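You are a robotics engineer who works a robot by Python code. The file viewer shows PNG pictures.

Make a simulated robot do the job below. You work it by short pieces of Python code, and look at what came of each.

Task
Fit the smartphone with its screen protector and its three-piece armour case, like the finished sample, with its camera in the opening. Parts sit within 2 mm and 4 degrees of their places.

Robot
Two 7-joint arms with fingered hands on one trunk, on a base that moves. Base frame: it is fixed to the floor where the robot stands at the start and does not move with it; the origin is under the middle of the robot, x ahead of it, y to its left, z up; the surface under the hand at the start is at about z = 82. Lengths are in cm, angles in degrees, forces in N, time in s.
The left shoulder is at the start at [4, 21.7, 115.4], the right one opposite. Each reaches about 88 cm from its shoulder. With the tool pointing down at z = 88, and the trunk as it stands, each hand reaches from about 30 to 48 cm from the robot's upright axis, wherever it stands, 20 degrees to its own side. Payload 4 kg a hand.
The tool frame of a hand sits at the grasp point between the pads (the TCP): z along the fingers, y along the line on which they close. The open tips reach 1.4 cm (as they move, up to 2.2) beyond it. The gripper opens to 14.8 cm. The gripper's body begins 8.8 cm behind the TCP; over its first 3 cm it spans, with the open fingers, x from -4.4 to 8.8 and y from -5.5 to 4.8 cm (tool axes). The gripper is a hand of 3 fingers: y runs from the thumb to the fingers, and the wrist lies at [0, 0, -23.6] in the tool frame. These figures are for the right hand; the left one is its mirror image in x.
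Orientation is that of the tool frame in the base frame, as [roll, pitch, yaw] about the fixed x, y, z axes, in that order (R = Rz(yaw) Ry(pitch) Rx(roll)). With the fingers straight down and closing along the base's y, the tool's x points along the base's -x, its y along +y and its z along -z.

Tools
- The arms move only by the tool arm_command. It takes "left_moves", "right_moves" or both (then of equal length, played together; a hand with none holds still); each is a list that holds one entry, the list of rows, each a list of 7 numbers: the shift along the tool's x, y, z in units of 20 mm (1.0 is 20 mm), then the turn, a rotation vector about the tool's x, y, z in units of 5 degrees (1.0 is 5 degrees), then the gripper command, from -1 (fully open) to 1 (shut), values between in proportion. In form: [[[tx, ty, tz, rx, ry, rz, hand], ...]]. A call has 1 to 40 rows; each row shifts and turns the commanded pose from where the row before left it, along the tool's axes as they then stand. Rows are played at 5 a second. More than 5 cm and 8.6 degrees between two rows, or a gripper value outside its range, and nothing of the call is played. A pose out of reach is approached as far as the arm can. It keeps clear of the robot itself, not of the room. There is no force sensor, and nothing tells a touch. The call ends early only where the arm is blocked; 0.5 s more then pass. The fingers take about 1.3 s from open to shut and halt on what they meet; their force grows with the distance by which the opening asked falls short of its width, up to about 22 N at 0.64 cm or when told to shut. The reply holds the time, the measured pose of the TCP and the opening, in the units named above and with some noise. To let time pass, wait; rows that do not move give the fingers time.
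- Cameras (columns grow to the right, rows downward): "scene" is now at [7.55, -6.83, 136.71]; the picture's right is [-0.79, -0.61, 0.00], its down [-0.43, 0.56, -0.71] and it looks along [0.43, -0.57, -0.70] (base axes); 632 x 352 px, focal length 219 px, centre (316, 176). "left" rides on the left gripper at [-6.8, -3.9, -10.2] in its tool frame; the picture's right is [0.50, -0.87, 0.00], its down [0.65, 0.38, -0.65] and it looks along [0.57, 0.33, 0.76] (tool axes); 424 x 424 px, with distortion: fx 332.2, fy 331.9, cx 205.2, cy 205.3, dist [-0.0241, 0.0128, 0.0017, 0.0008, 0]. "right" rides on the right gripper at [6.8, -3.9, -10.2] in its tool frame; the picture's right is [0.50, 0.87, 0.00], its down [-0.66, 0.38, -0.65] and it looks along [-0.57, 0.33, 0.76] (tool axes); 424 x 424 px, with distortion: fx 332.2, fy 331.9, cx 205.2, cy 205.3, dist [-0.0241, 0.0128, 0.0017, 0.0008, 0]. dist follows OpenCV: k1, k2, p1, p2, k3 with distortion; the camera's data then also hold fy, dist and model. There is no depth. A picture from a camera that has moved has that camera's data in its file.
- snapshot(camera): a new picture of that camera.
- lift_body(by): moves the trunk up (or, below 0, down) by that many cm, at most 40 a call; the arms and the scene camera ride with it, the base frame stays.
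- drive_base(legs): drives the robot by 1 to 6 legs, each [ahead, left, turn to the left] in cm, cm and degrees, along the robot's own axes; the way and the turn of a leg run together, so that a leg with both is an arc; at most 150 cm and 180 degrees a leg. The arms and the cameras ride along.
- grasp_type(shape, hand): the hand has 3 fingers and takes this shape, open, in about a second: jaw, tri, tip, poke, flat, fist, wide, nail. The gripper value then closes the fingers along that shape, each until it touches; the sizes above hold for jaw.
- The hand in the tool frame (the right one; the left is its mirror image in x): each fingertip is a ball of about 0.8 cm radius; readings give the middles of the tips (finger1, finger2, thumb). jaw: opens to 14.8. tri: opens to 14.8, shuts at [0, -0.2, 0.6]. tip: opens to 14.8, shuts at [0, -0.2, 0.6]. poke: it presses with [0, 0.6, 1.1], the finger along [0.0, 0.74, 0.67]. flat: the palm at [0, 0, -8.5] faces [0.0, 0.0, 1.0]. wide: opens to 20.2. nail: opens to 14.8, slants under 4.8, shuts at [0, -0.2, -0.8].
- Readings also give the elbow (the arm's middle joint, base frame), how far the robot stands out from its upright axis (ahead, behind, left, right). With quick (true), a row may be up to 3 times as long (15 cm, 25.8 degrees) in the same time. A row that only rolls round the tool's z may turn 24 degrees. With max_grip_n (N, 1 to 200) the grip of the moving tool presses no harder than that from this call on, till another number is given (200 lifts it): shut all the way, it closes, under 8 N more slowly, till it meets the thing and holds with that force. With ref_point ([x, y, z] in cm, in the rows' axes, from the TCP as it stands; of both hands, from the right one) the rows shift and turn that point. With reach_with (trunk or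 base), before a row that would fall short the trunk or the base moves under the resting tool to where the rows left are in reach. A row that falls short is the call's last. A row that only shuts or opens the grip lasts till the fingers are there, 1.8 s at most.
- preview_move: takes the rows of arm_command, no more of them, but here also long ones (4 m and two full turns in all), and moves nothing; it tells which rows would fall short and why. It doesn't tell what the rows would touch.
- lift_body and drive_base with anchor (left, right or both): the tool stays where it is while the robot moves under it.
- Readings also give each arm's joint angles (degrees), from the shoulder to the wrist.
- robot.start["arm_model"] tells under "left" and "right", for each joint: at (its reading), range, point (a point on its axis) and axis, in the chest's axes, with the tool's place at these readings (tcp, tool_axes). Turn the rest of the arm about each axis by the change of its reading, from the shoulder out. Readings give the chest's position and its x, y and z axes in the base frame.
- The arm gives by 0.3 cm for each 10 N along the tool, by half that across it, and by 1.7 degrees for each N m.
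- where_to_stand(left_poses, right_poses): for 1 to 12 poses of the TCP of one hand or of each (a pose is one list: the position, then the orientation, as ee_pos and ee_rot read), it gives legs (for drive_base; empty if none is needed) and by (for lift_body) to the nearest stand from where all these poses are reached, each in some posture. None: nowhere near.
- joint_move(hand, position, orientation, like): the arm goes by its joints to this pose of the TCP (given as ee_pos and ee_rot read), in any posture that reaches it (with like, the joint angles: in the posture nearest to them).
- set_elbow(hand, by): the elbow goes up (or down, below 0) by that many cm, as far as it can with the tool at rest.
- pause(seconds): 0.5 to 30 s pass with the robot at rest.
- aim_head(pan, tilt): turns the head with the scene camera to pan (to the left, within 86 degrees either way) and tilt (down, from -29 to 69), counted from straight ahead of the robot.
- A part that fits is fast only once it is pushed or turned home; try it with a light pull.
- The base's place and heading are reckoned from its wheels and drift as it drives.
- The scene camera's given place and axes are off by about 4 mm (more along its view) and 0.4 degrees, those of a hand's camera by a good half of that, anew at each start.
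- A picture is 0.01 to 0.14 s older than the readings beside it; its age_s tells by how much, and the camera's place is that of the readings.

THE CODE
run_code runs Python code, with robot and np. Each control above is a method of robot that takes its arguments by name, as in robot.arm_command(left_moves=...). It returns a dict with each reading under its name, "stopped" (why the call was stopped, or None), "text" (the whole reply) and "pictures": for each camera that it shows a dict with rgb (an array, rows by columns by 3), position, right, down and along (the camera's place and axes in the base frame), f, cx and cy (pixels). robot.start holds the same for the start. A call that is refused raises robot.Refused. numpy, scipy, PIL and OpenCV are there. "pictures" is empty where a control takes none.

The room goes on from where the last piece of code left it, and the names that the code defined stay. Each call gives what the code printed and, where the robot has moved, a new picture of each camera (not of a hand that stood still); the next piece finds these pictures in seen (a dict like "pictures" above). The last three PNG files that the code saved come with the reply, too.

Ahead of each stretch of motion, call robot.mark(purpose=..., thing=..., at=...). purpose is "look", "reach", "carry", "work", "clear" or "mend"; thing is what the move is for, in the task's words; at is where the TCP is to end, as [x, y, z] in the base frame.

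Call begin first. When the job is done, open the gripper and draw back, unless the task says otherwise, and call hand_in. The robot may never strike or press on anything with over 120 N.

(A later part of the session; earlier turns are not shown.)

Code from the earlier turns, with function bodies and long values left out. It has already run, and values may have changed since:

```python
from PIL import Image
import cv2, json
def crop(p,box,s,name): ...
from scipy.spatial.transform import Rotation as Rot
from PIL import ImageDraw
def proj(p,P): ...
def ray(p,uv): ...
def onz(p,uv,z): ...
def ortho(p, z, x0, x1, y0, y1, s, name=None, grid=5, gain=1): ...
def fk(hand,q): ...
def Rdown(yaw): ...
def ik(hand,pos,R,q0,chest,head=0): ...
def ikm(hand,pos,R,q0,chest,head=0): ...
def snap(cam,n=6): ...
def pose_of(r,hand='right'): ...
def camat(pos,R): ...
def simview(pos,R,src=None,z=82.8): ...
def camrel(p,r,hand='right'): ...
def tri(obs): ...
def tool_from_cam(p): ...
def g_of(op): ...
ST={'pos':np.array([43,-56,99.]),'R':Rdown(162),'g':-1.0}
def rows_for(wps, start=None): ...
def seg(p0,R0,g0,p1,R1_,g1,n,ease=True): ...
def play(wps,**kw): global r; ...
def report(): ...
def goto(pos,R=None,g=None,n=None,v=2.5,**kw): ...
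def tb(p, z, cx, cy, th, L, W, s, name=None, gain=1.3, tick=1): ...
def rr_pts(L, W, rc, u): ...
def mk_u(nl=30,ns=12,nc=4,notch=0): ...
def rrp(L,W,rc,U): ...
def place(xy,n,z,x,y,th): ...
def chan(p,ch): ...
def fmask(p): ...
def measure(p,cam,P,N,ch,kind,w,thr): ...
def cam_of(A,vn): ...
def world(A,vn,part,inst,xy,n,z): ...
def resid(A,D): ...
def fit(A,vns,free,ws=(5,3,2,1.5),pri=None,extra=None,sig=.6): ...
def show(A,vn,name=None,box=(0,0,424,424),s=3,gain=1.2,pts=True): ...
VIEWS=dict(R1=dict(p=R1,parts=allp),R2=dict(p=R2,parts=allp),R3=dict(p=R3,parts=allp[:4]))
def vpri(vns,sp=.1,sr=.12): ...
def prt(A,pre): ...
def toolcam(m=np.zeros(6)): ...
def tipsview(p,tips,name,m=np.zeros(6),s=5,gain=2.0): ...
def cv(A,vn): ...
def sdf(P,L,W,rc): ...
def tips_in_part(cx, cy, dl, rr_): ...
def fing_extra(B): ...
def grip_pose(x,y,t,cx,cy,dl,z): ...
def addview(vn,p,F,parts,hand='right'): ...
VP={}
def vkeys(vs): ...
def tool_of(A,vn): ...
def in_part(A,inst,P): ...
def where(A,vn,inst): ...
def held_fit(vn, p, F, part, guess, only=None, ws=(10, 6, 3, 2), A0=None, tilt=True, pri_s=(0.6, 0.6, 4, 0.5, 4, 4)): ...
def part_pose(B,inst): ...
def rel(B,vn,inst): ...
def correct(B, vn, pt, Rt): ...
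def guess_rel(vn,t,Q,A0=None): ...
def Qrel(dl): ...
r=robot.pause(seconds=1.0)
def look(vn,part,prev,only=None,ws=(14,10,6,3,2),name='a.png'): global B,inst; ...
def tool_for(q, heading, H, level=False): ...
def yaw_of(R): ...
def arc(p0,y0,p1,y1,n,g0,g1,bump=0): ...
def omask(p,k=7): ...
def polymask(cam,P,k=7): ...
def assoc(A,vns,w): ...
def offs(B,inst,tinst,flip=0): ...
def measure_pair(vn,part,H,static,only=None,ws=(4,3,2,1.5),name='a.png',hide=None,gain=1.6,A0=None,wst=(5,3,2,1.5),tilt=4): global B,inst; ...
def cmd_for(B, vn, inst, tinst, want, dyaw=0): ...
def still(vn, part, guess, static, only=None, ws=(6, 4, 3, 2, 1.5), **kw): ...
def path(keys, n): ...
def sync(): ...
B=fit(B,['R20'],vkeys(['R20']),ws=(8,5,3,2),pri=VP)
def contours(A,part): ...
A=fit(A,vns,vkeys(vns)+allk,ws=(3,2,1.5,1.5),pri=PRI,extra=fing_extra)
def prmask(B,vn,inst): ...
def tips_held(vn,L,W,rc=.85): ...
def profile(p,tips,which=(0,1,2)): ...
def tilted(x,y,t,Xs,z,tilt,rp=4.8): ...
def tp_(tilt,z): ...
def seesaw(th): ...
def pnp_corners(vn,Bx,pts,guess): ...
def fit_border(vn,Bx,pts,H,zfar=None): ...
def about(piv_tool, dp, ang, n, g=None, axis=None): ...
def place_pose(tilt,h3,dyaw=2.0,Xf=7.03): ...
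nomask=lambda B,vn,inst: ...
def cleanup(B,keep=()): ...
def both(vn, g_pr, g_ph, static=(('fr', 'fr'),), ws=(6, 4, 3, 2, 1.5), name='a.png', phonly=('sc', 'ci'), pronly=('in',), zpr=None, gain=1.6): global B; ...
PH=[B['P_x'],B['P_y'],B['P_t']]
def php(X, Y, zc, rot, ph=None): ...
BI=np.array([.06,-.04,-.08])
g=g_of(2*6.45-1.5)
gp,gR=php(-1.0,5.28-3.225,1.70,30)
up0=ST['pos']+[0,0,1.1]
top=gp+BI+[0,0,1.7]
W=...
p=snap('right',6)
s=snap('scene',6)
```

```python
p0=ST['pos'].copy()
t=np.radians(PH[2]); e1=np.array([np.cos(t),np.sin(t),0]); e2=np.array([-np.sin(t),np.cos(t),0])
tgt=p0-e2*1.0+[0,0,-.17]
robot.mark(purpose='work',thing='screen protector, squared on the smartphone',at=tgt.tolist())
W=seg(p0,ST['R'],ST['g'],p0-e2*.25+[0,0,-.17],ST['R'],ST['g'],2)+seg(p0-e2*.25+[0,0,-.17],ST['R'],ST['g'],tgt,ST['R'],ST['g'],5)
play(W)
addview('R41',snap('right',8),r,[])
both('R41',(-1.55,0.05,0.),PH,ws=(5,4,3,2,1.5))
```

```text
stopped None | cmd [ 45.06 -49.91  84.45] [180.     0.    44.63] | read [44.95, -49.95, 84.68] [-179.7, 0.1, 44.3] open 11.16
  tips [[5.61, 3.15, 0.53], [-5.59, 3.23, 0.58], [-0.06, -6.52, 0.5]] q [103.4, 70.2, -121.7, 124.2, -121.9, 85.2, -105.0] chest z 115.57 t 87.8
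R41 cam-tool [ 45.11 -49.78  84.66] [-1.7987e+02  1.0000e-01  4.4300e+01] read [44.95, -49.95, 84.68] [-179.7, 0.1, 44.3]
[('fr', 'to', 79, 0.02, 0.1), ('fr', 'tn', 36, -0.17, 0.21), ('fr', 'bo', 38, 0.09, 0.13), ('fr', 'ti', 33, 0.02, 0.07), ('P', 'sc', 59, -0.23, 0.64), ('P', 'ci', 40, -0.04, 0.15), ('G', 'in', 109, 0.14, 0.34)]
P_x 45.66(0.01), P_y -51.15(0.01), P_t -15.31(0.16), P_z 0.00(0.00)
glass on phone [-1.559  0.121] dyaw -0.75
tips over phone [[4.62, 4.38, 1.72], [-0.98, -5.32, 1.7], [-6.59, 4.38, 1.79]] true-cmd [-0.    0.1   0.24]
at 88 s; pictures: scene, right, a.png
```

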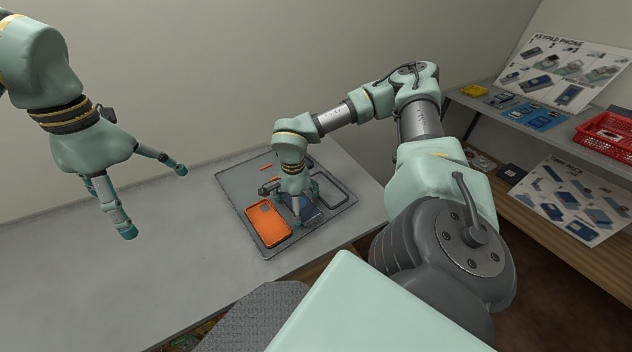

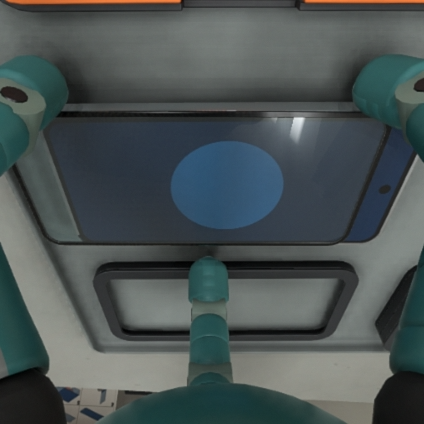

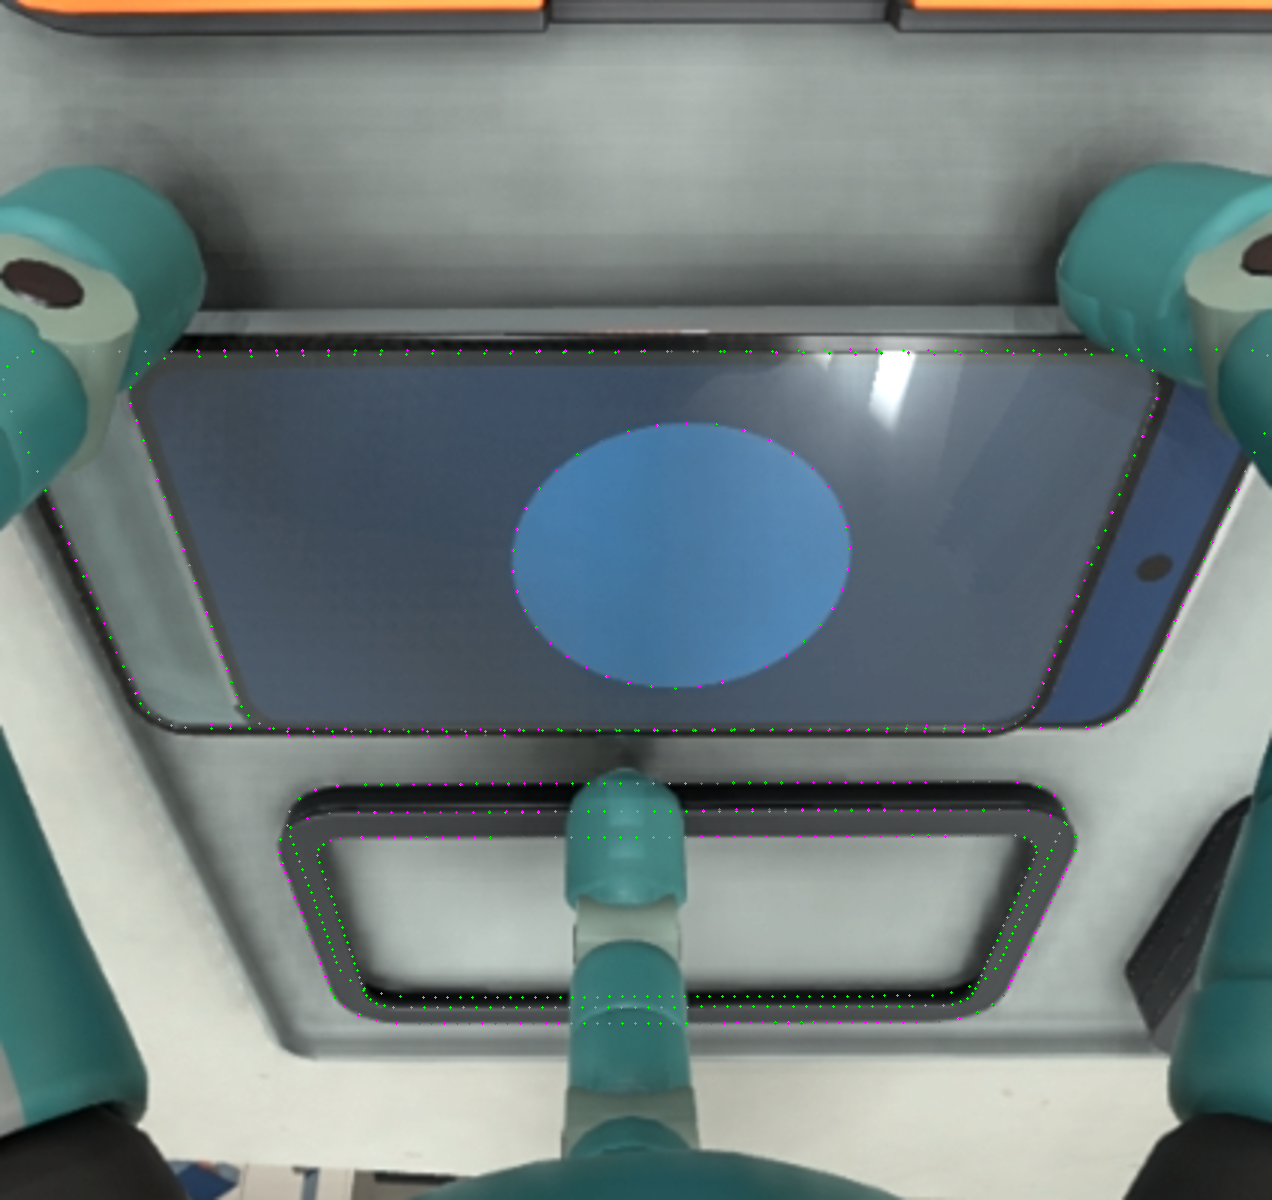

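```python
V=VIEWS['R41']
I=np.clip(V['p']['rgb']*1.8,0,255).astype(np.uint8)
crop(I,(0,90,212,260),6,'a.png'); crop(I,(212,90,424,260),6,'b.png')
print({k:round(float(v),3) for k,v in A.items() if k[:3] in('pr_','ph_','fr_','li_','sh_','sa_')})
```

```text
{'li_x': 67.127, 'li_y': -46.439, 'li_t': -15.051, 'li_L': 15.215, 'li_W': 7.647, 'li_r': 1.186, 'li_h': 1.17, 'li_w': 0.247, 'li_f': 0.243, 'li_hx': -4.984, 'li_hy': 1.674, 'li_hl': 2.972, 'li_hw': 2.371, 'ph_x': 45.668, 'ph_y': -51.146, 'ph_t': -15.274, 'ph_L': 14.556, 'ph_W': 7.01, 'ph_r': 0.896, 'ph_h': 1.484, 'pr_x': 63.957, 'pr_y': -56.158, 'pr_t': -15.309, 'pr_L': 14.293, 'pr_W': 6.759, 'pr_r': 0.782, 'pr_h': 0.733, 'sh_x': 48.466, 'sh_y': -40.893, 'sh_t': -15.278, 'sh_L': 15.85, 'sh_W': 8.303, 'sh_r': 1.503, 'sh_h': 0.782, 'sh_f': 0.221, 'sh_w': 0.226, 'sh_hx': 4.989, 'sh_hy': -1.709, 'sh_hl': 3.161, 'sh_hw': 2.569, 'fr_x': 42.877, 'fr_y': -61.382, 'fr_t': -15.378, 'fr_L': 15.836, 'fr_W': 8.285, 'fr_r': 1.523, 'fr_h': 0.684, 'fr_Li': 14.297, 'fr_Wi': 6.693, 'fr_ri': 0.672, 'ph_Ls': 14.235, 'ph_Ws': 6.634, 'ph_rs': 0.729, 'ph_c': 2.35, 'ph_cx': -0.203, 'pr_Li': 14.071, 'pr_Wi': 6.557, 'pr_ri': 0.672, 'pr_Lo': 14.577, 'pr_Wo': 6.955, 'pr_ro': 0.903, 'pr_th': 0.166, 'sa_x': 61.15, 'sa_y': -66.39, 'sa_t': -15.267, 'sa_h': 1.603, 'sa_hp': 1.288}
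at 88 s; pictures: a.png, b.png
```

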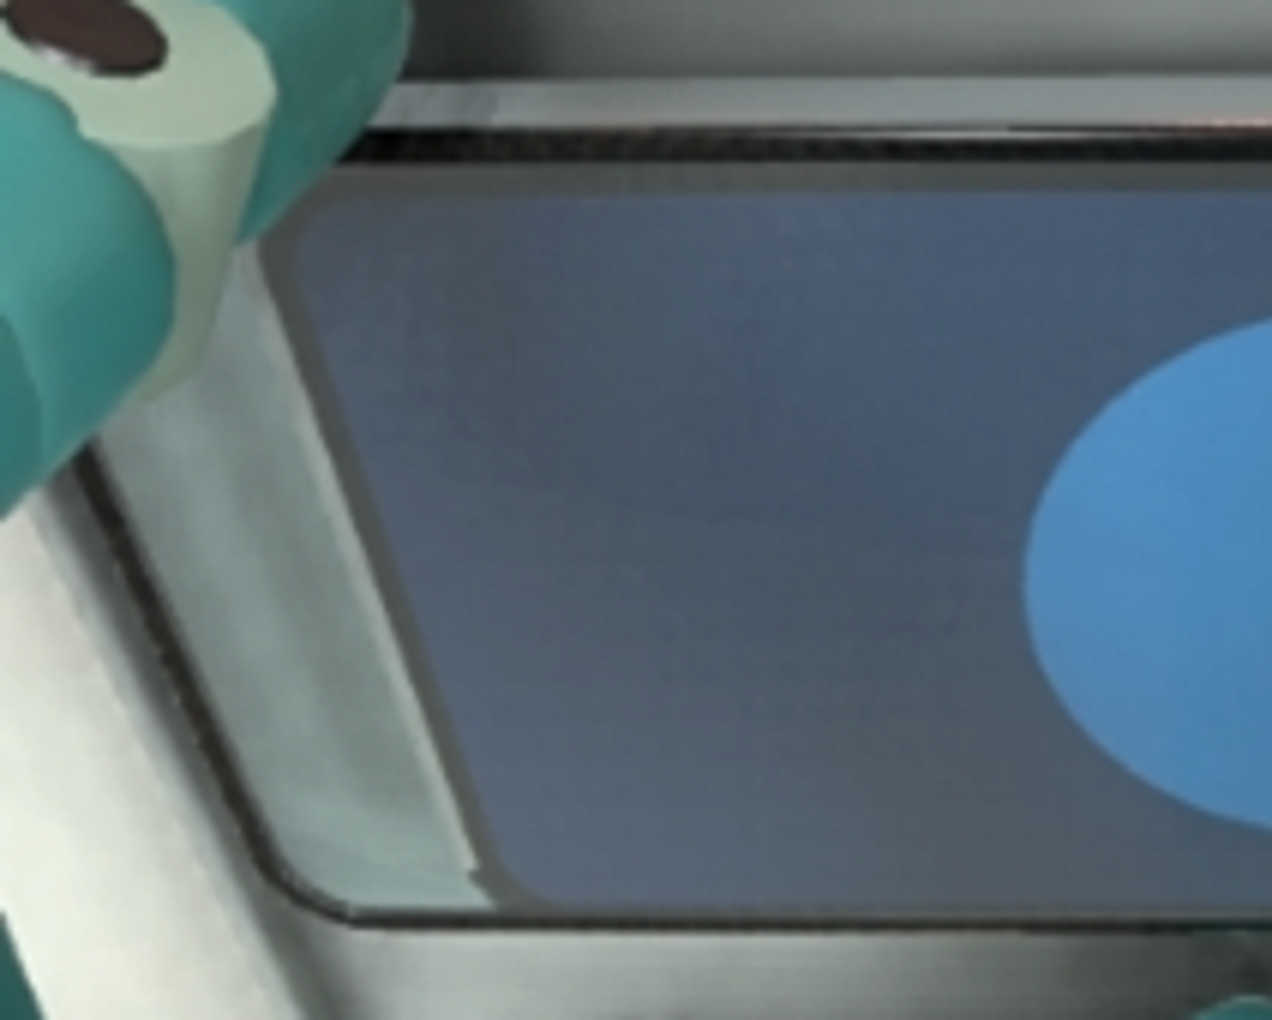

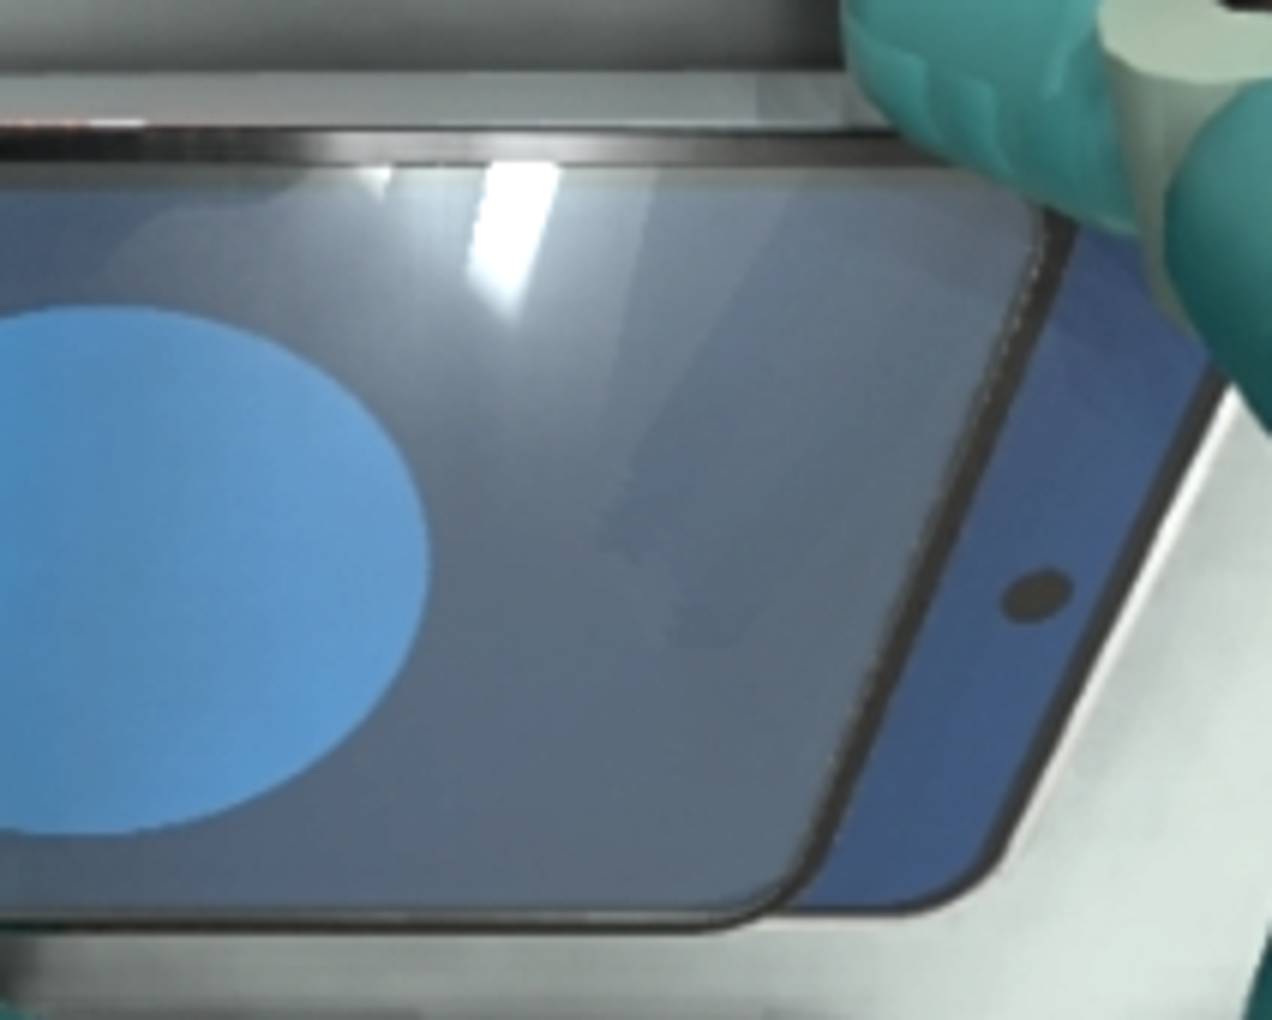

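```python
def rect(vn,Bx,ph,z,Xr,Yr,ppc=60,gain=1.8):
    cam=cam_of(Bx,vn); t=np.radians(ph[2])
    X,Y=np.meshgrid(np.arange(Xr[0],Xr[1],1/ppc),np.arange(Yr[1],Yr[0],-1/ppc))
    P=np.stack([ph[0]+X*np.cos(t)-Y*np.sin(t),ph[1]+X*np.sin(t)+Y*np.cos(t),np.full(X.shape,A['zt']+z)],-1).reshape(-1,3)
    uv=proj(cam,P).reshape(X.shape+(2,)).astype(np.float32)
    I=cv2.remap(VIEWS[vn]['p']['rgb'],uv[...,0],uv[...,1],cv2.INTER_CUBIC)
    return np.clip(I*gain,0,255).astype(np.uint8)
def rect_show(vn,Bx,ph,z,name,Xr=(-10,9),Yr=(-5,5),ppc=66,gain=1.8,boxes=((7.28,3.505),)):
    I=Image.fromarray(rect(vn,Bx,ph,z,Xr,Yr,ppc,gain)); d=ImageDraw.Draw(I)
    for hx,hy in boxes:
        for x in np.arange(-hx,hx,.25):
            for s in(-1,1): u,v=(x-Xr[0])*ppc,(Yr[1]-s*hy)*ppc; d.point([u,v],fill=(0,255,0)); d.point([u+1,v],fill=(0,255,0))
        for y in np.arange(-hy,hy,.25):
            for s in(-1,1): u,v=(s*hx-Xr[0])*ppc,(Yr[1]-y)*ppc; d.point([u,v],fill=(0,255,0)); d.point([u,v+1],fill=(0,255,0))
    I.save(name)
import cv2
rect_show('R41',B,PH,1.484,'a.png',boxes=((7.28,3.505),(7.117,3.317)))
B41=dict(B)
Bx=dict(A)
for k in vkeys(['R40']): Bx.setdefault(k,VP[k][0])
VIEWS['R40']['parts']=[('fr','fr')]; Bx=fit(Bx,['R40'],vkeys(['R40']),ws=(5,3,2),pri=VP)
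rect_show('R40',Bx,PH,1.484,'b.png',boxes=((7.28,3.505),(7.117,3.317)))
print(list(VIEWS))
```

```text
['R1', 'R2', 'R3', 'R4', 'R5', 'R6', 'R7', 'R8', 'R9', 'R10', 'R11', 'R12', 'R13', 'R14', 'R15', 'R16', 'R17', 'R18', 'R19', 'R20', 'R21', 'R22', 'R23', 'R24', 'R25', 'R26', 'R27', 'R28', 'R29', 'R30', 'R31', 'R32', 'R33', 'R34', 'R35', 'R36', 'R37', 'R38', 'R39', 'R40', 'R41']
at 88 s; pictures: a.png, b.png
```

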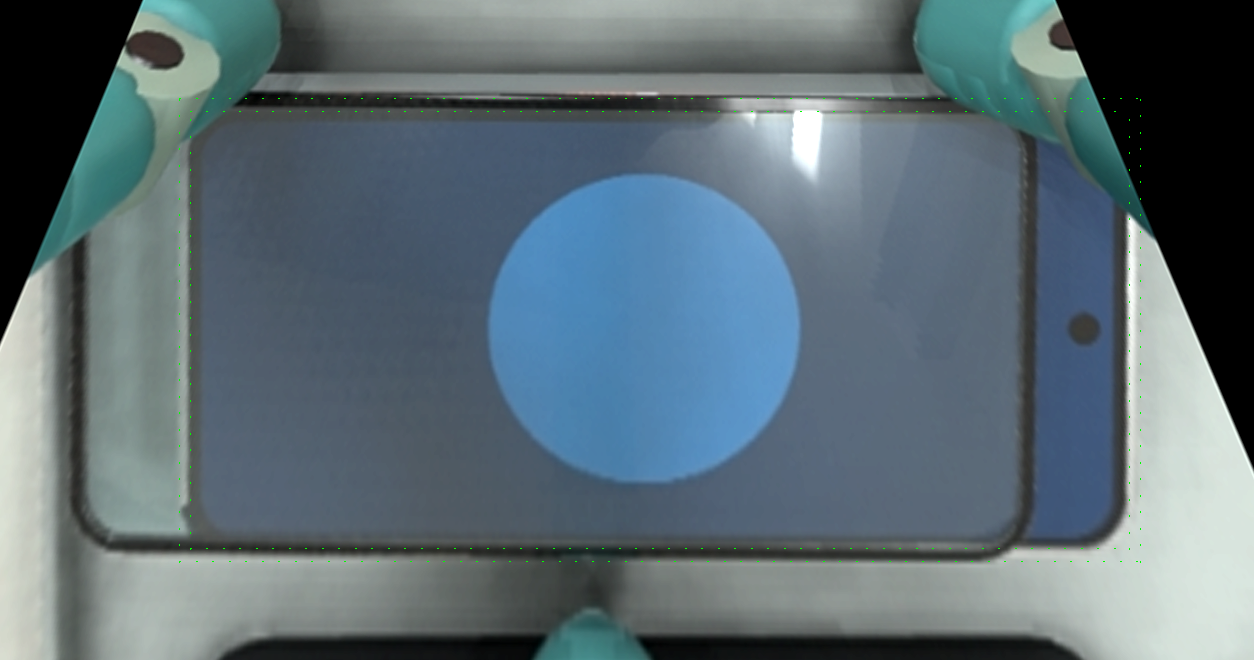

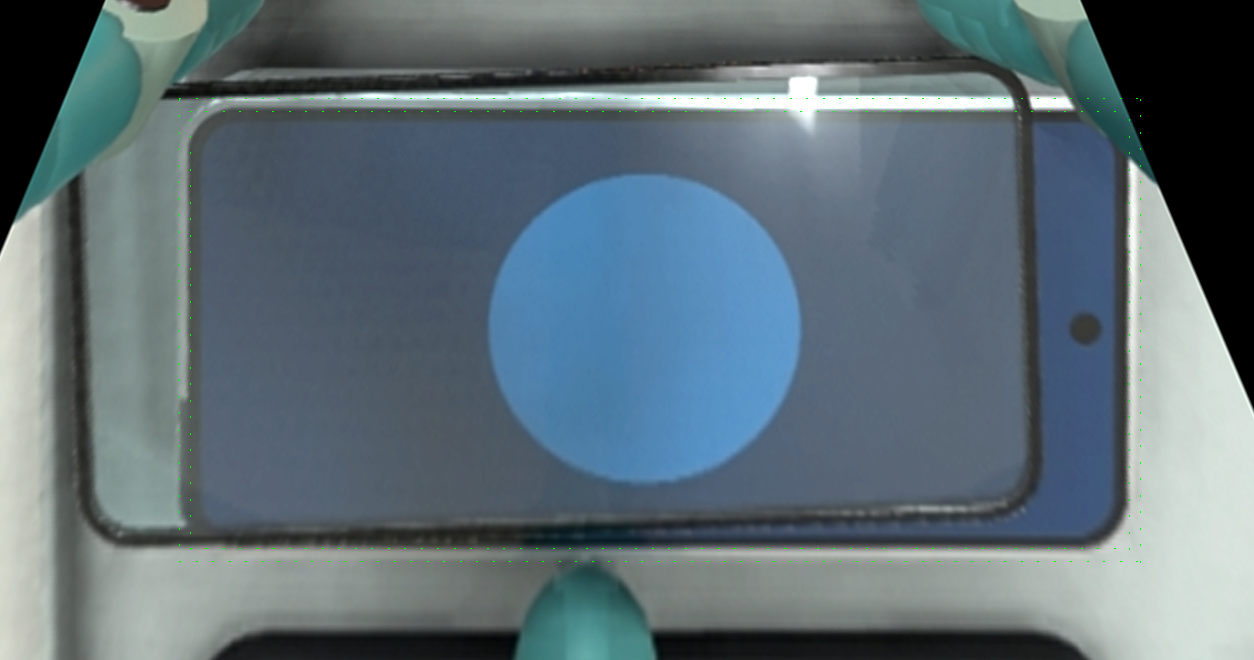

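```python
sync()
p0=ST['pos'].copy(); R0=ST['R'].copy(); g0=ST['g']; y0=ST['yaw']
f1w=p0+R0@np.array([5.6,3.2,0.55])
Rz=Rot.from_euler('z',0.8,degrees=True).as_matrix()
p1=f1w+Rz@(p0-f1w)-e2*.02; R1_=Rz@R0
pe,Re=php(-4.4,0,1.70,60); pe=pe+[.0,-.08,-.27]
robot.mark(purpose='work',thing='screen protector, squared on the smartphone',at=pe.tolist())
W=seg(p0,R0,g0,p1,R1_,g0,2)+[(p1,R1_,g0)]
keep=dict(ST); ST.update(pos=p1,R=R1_,yaw=y0+.8)
ye=y0+30.0; gE=g_of(2*5.6-1.55)
W+=path([(p1+e2*.45+[0,0,.35],y0+.8,g0),((p1+pe)/2+e2*.3+[0,0,1.6],y0+14,(g0+gE)/2-.03),(pe+[0,0,1.25],ye,gE),(pe,ye,gE)],13)
ST.update(keep)
for w in W:
    tp=[w[0]+w[1]@np.array([((1-w[2])*7.4+1.55)/2*np.cos(a),((1-w[2])*7.4+1.55)/2*np.sin(a),.57]) for a in np.radians([30,150,270])]
    print(np.round(in_part(B,'P',tp),2).tolist())
print(yaw_of(Re),ye)
```

```text
[[4.7, 4.26, 1.46], [-0.85, -5.49, 1.46], [-6.51, 4.19, 1.46]]
[[4.7, 4.25, 1.46], [-0.78, -5.54, 1.46], [-6.51, 4.1, 1.46]]
[[4.7, 4.25, 1.46], [-0.78, -5.54, 1.46], [-6.51, 4.1, 1.46]]
[[4.71, 4.64, 1.7], [-0.77, -5.14, 1.7], [-6.5, 4.5, 1.7]]
[[4.62, 4.71, 1.98], [-0.79, -5.1, 1.98], [-6.57, 4.49, 1.98]]
[[4.17, 4.78, 2.32], [-0.84, -5.14, 2.32], [-6.93, 4.16, 2.32]]
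[[3.45, 4.87, 2.66], [-0.93, -5.2, 2.66], [-7.46, 3.63, 2.66]]
[[2.63, 4.95, 2.93], [-1.03, -5.23, 2.93], [-8.02, 3.03, 2.93]]
[[1.87, 5.0, 3.05], [-1.12, -5.23, 3.05], [-8.49, 2.47, 3.05]]
[[1.1, 5.01, 3.04], [-1.2, -5.2, 3.04], [-8.89, 1.9, 3.04]]
[[0.19, 4.97, 2.99], [-1.3, -5.13, 2.99], [-9.31, 1.21, 2.99]]
[[-0.68, 4.9, 2.92], [-1.42, -5.04, 2.92], [-9.65, 0.57, 2.92]]
[[-1.32, 4.81, 2.82], [-1.52, -4.96, 2.82], [-9.88, 0.11, 2.82]]
[[-1.55, 4.78, 2.68], [-1.56, -4.92, 2.68], [-9.96, -0.06, 2.68]]
[[-1.55, 4.78, 2.21], [-1.56, -4.92, 2.21], [-9.96, -0.06, 2.21]]
[[-1.55, 4.78, 1.44], [-1.56, -4.92, 1.44], [-9.96, -0.06, 1.44]]
74.6284234348252 434.6284234348252
at 88 s; pictures: none, as the robot has not moved
```

```python
W=seg(p0,R0,g0,p1,R1_,g0,2)+[(p1,R1_,g0)]
keep=dict(ST); ST.update(pos=p1,R=R1_,yaw=y0+.8)
W+=path([(p1+e2*.55+[0,0,.7],y0+.8,g0),((p1+pe)/2+e2*.35+[0,0,1.8],y0+14,(g0+gE)/2-.03),(pe+[0,0,1.25],ye,gE),(pe,ye,gE)],13)
ST.update(keep)
play(W); sync()
addview('R42',snap('right',8),r,[])
both('R42',(-1.55,0.05,0.),PH,ws=(4,3,2,1.5),static=(('fr','fr'),))
rect_show('R42',B,PH,1.484,'b.png',boxes=((7.28,3.505),(7.117,3.317)))
```

```text
stopped None | cmd [ 41.44 -50.06  84.43] [180.     0.    74.63] | read [41.43, -50.11, 84.72] [-180.0, -0.1, 74.6] open 9.63
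  tips [[4.86, 2.86, 0.59], [-4.83, 2.77, 0.63], [-0.04, -5.62, 0.63]] q [109.1, 74.8, -126.6, 131.5, -124.1, 87.1, -133.5] chest z 114.6 t 91.6
R42 cam-tool [ 41.41 -50.01  84.66] [1.7997e+02 6.0000e-02 7.4500e+01] read [41.43, -50.11, 84.72] [-180.0, -0.1, 74.6]
[('fr', 'to', 59, 0.06, 0.08), ('fr', 'tn', 35, 0.02, 0.13), ('fr', 'bo', 36, 0.11, 0.08), ('fr', 'ti', 50, -0.06, 0.16), ('P', 'sc', 48, -0.1, 0.24), ('P', 'ci', 40, -0.01, 0.18), ('G', 'in', 97, 0.07, 0.42)]
P_x 45.65(0.01), P_y -51.15(0.01), P_t -15.41(0.12), P_z 0.00(0.00)
glass on phone [-1.578  0.023] dyaw 0.31
tips over phone [[-1.48, 4.84, 1.51], [-1.57, -4.85, 1.48], [-9.96, -0.06, 1.48]] true-cmd [0.02 0.04 0.1 ]
at 92 s; pictures: scene, right, a.png, b.png
```

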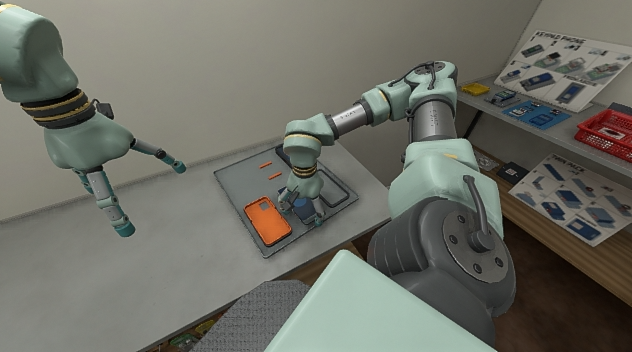

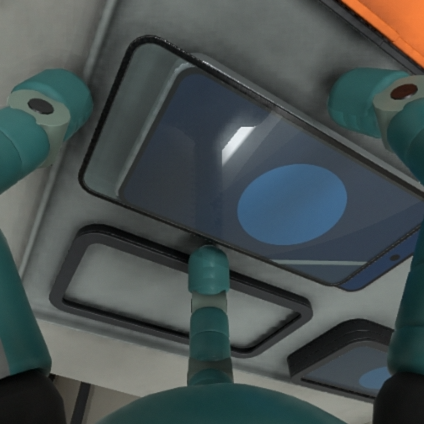

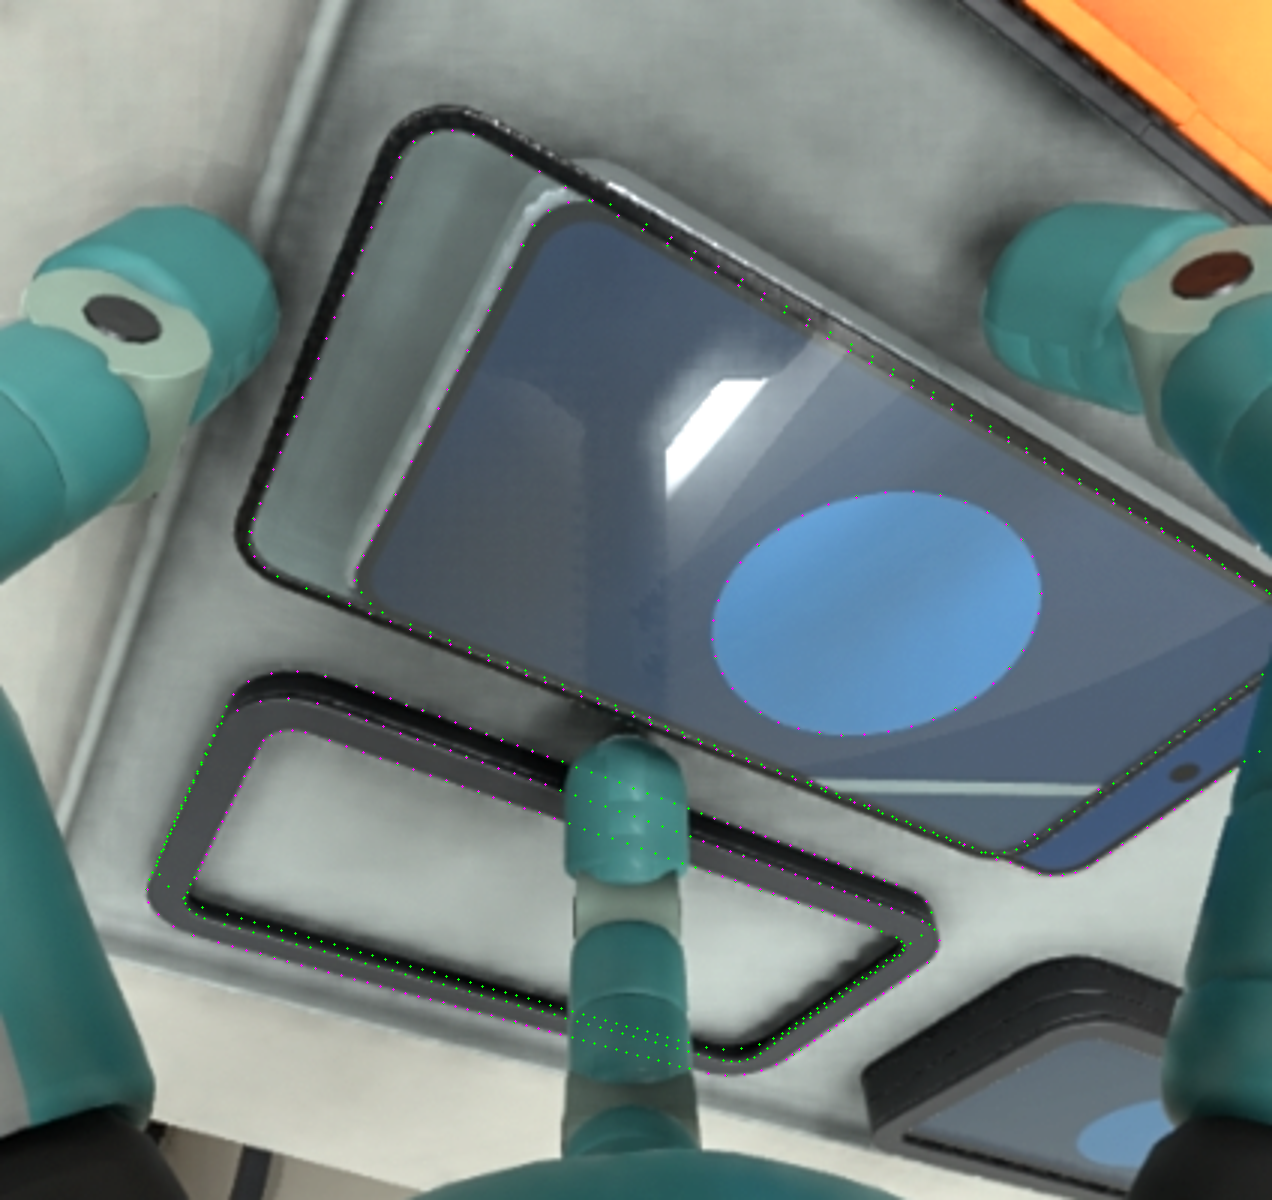

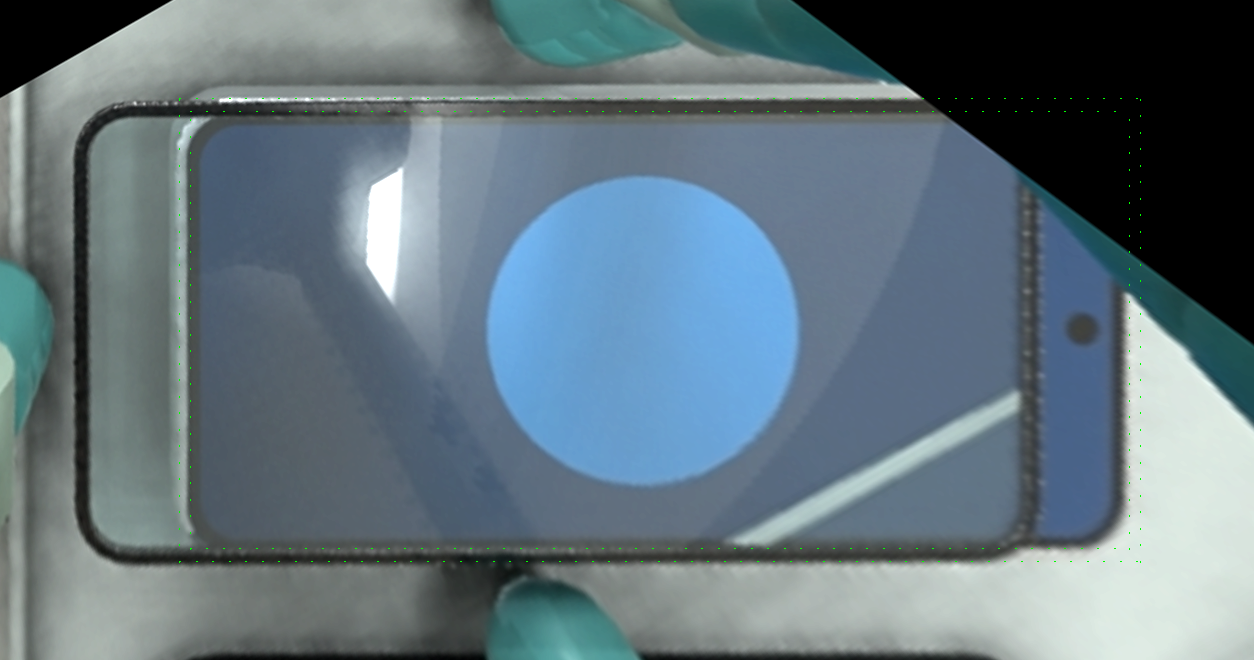

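```python
p0=ST['pos'].copy(); R0=ST['R']; g0=ST['g']; g1=g_of(2*5.08-1.55)
tgt=p0+e1*1.42+e2*.02+[0,0,.12]
robot.mark(purpose='work',thing='screen protector, squared on the smartphone',at=tgt.tolist())
pm=p0+[0,0,.12]+e2*.02
W=[(p0+[0,0,.08],R0,(g0+g1)/2),(pm,R0,g1)]+seg(pm,R0,g1,tgt,R0,g1,7)
play(W); sync()
addview('R43',snap('right',8),r,[])
both('R43',(-0.05,0.02,0.3),PH,ws=(3,2,1.5),static=(('fr','fr'),),phonly=('ci',))
rect_show('R43',B,PH,1.484,'b.png',boxes=((7.28,3.505),(7.117,3.317)))
```

```text
stopped None | cmd [ 42.82 -50.42  84.55] [180.     0.    74.63] | read [42.78, -50.38, 84.75] [-180.0, -0.1, 74.6] open 8.62
  tips [[4.37, 2.61, 0.72], [-4.42, 2.49, 0.66], [0.06, -5.11, 0.59]] q [108.6, 73.5, -126.0, 128.6, -122.7, 86.3, -135.1] chest z 114.83 t 94.0
R43 cam-tool [ 42.79 -50.48  84.77] [1.7999e+02 8.0000e-02 7.4560e+01] read [42.78, -50.38, 84.75] [-180.0, -0.1, 74.6]
[('fr', 'to', 74, 0.01, 0.1), ('fr', 'tn', 34, -0.01, 0.1), ('fr', 'bo', 35, 0.13, 0.09), ('fr', 'ti', 35, -0.11, 0.13), ('P', 'ci', 40, -0.01, 0.17), ('G', 'in', 108, 0.01, 0.21)]
P_x 45.65(0.02), P_y -51.16(0.02), P_t -15.36(3.00), P_z 0.00(0.00)
glass on phone [-0.047  0.028] dyaw 0.22
tips over phone [[-0.35, 4.39, 1.54], [-0.48, -4.4, 1.61], [-8.08, 0.09, 1.68]] true-cmd [-0.02  0.07  0.13]
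at 94 s; pictures: scene, right, a.png, b.png
```

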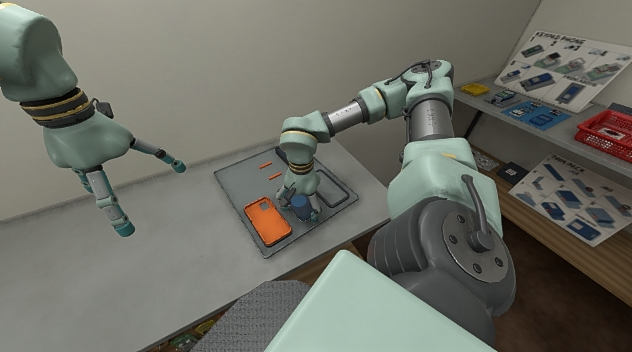

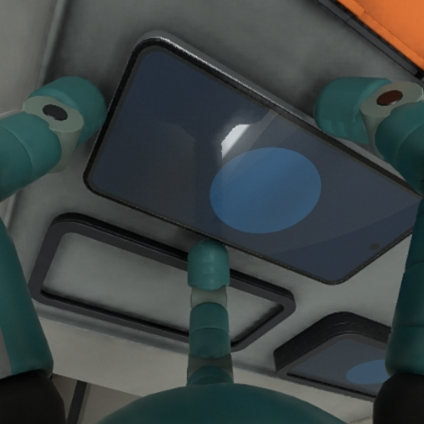

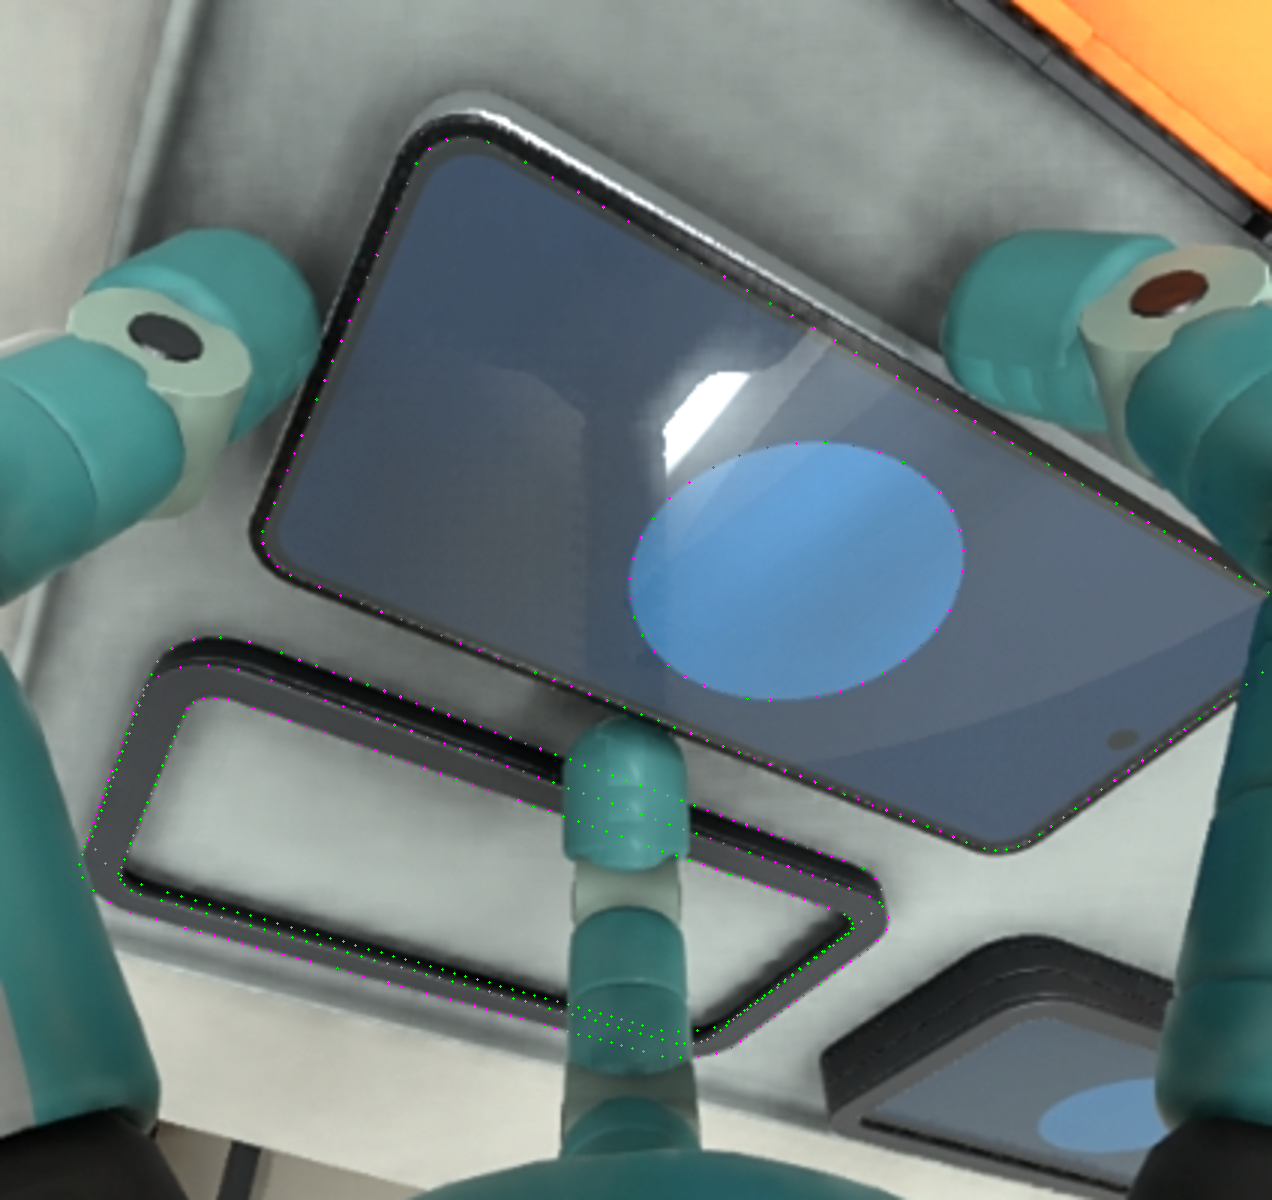

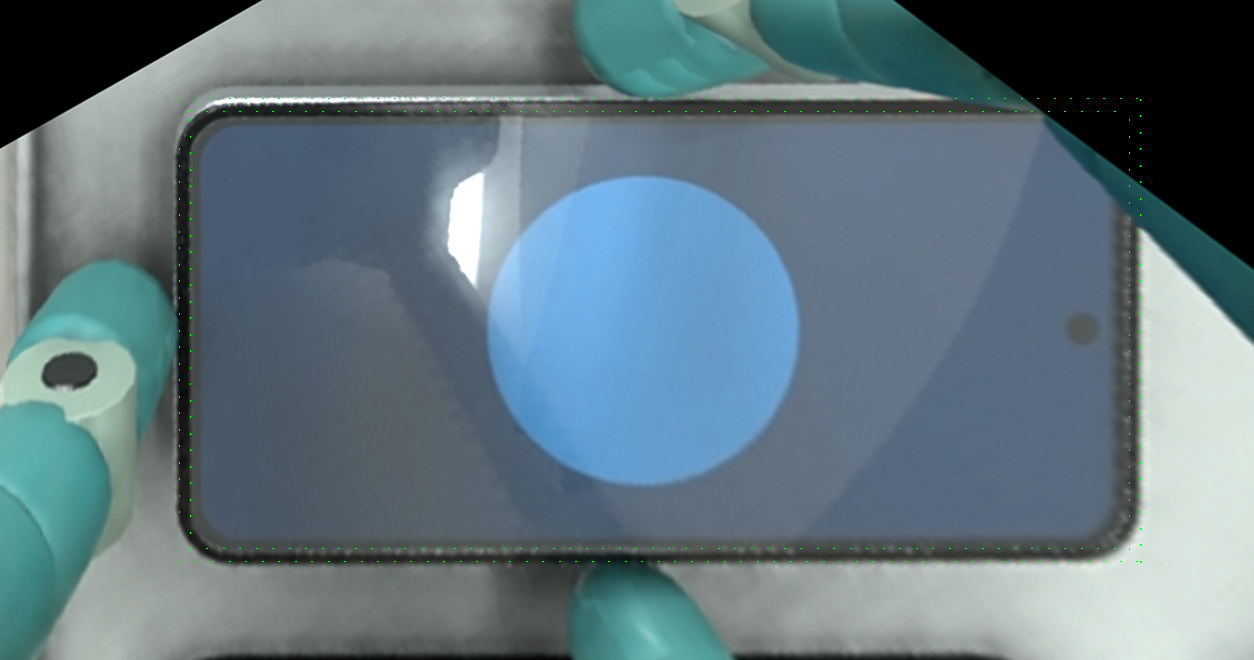

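```python
PH=[45.65,-51.155,-15.37]
p0=ST['pos'].copy(); R0=ST['R']; g0=ST['g']; y0=ST['yaw']
pc=np.array([PH[0]+.02,PH[1]-.06,0.]); gP=g_of(2*2.6-1.55); gO=g_of(2*5.45-1.55)
zc=A['zt']+1.61+1.48-.15
robot.mark(purpose='work',thing='screen protector, pressed on to the smartphone',at=(pc+[0,0,zc]).tolist())
W=[(p0+[0,0,.05],R0,gO),(p0+[0,0,.6],R0,gO),(p0+[0,0,1.45]+e1*.1,R0,gO)]
pa=p0+[0,0,1.9]+e1*.6
W+=[(pa,R0,gO+.05)]+seg(pa,R0,gO+.05,pc+[0,0,zc+.9],R0,gP,4)
W+=[(pc+[0,0,zc+.5],R0,gP),(pc+[0,0,zc+.2],R0,gP)]
play(W,max_grip_n=200); sync()
addview('R44',snap('right',8),r,[])
both('R44',(-0.05,0.02,0.3),PH,ws=(3,2,1.5),static=(('fr','fr'),),phonly=('ci',))
```

```text
stopped None | cmd [ 45.67 -51.22  85.56] [180.     0.    74.63] | read [45.69, -51.17, 85.66] [-180.0, -0.1, 74.5] open 3.76
  tips [[2.19, 1.13, 0.5], [-2.15, 1.25, 0.43], [-0.06, -2.56, 0.56]] q [109.0, 71.3, -124.3, 122.6, -119.3, 86.9, -139.7] chest z 114.83 t 96.8
R44 cam-tool [ 45.63 -51.2   85.58] [1.7999e+02 4.0000e-02 7.4500e+01] read [45.69, -51.17, 85.66] [-180.0, -0.1, 74.5]
[('fr', 'to', 38, 0.03, 0.07), ('fr', 'tn', 26, 0.03, 0.38), ('fr', 'bo', 23, 0.21, 0.16), ('fr', 'ti', 26, -0.16, 0.08), ('P', 'ci', 21, 0.12, 0.15), ('G', 'in', 79, -0.03, 0.2)]
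P_x 45.67(0.02), P_y -51.17(0.02), P_t -16.10(2.86), P_z 0.00(0.00)
glass on phone [-0.008  0.025] dyaw 1.00
tips over phone [[1.16, 2.15, 2.71], [1.33, -2.19, 2.79], [-2.5, -0.15, 2.65]] true-cmd [ 0.03 -0.03  0.07]
at 97 s; pictures: scene, right, a.png
```

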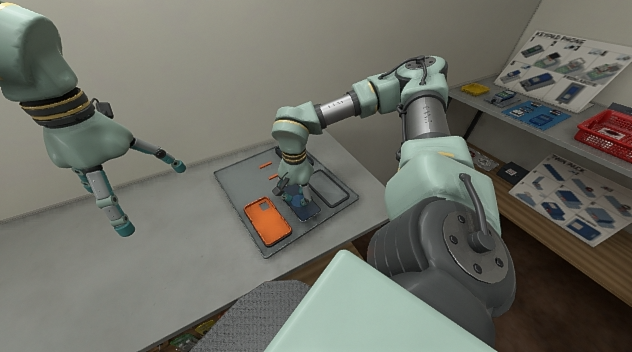

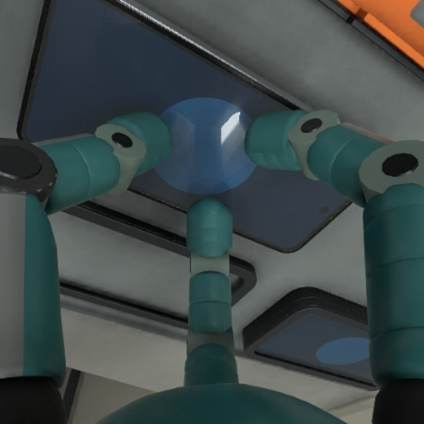

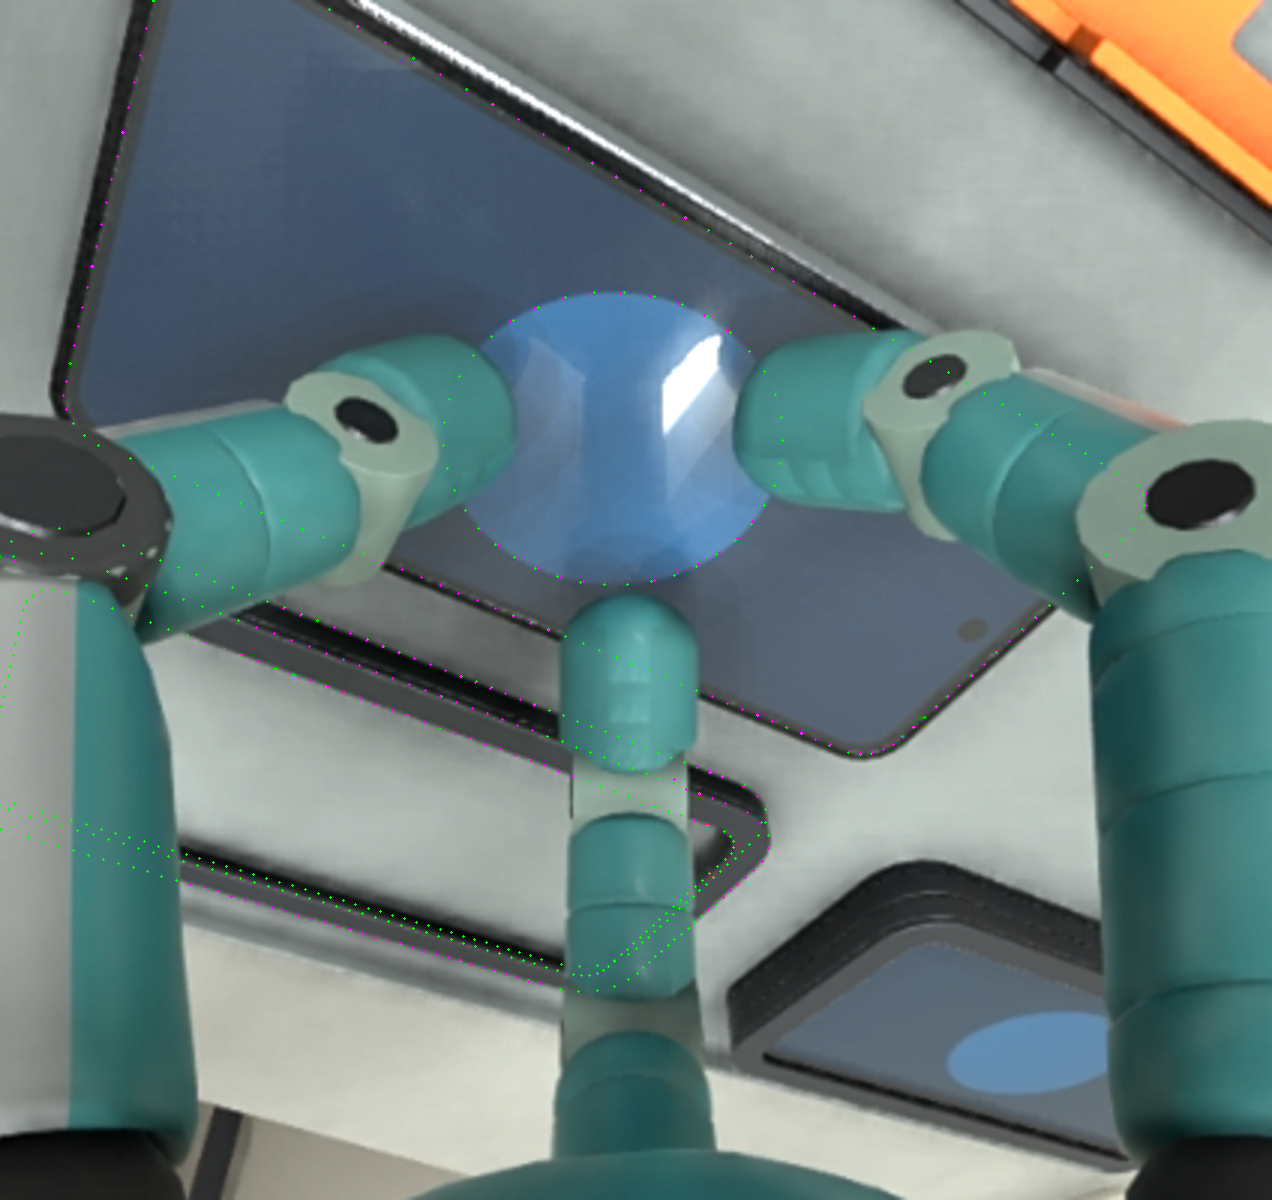

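```python
p0=ST['pos'].copy()
play(seg(p0,R0,gP,p0-[0,0,.85],R0,gP,5)+[(p0-[0,0,.85],R0,gP)]*2); sync()
addview('R45',snap('right',8),r,[])
both('R45',(-0.05,0.02,0.3),PH,ws=(3,2,1.5),static=(('fr','fr'),),phonly=('ci',))
print(B['G_x'],B['G_y'],B['G_t'])
```

```text
stopped None | cmd [ 45.67 -51.22  84.71] [180.     0.    74.63] | read [45.74, -51.09, 85.37] [179.8, 0.0, 74.6] open 3.86
  tips [[2.19, 1.13, 0.5], [-2.34, 1.16, 0.42], [-0.06, -2.56, 0.56]] q [108.4, 71.1, -124.2, 122.3, -119.5, 86.3, -139.5] chest z 114.64 t 98.8
R45 cam-tool [ 45.72 -51.11  85.45] [ 1.7984e+02 -1.0000e-02  7.4610e+01] read [45.74, -51.09, 85.37] [179.8, 0.0, 74.6]
[('fr', 'to', 38, -0.03, 0.07), ('fr', 'tn', 27, 0.04, 0.26), ('fr', 'bo', 23, 0.13, 0.06), ('fr', 'ti', 27, -0.15, 0.06), ('P', 'ci', 24, 0.07, 0.25), ('G', 'in', 75, 0.02, 0.19)]
P_x 45.68(0.02), P_y -51.15(0.02), P_t -15.41(3.00), P_z 0.00(0.00)
glass on phone [0.001 0.042] dyaw 0.38
tips over phone [[1.17, 2.21, 2.52], [1.21, -2.32, 2.6], [-2.52, -0.04, 2.45]] true-cmd [0.06 0.07 0.73]
45.69182916065157 -51.10913946370405 -15.033287426463195
at 99 s; pictures: scene, a.png
```

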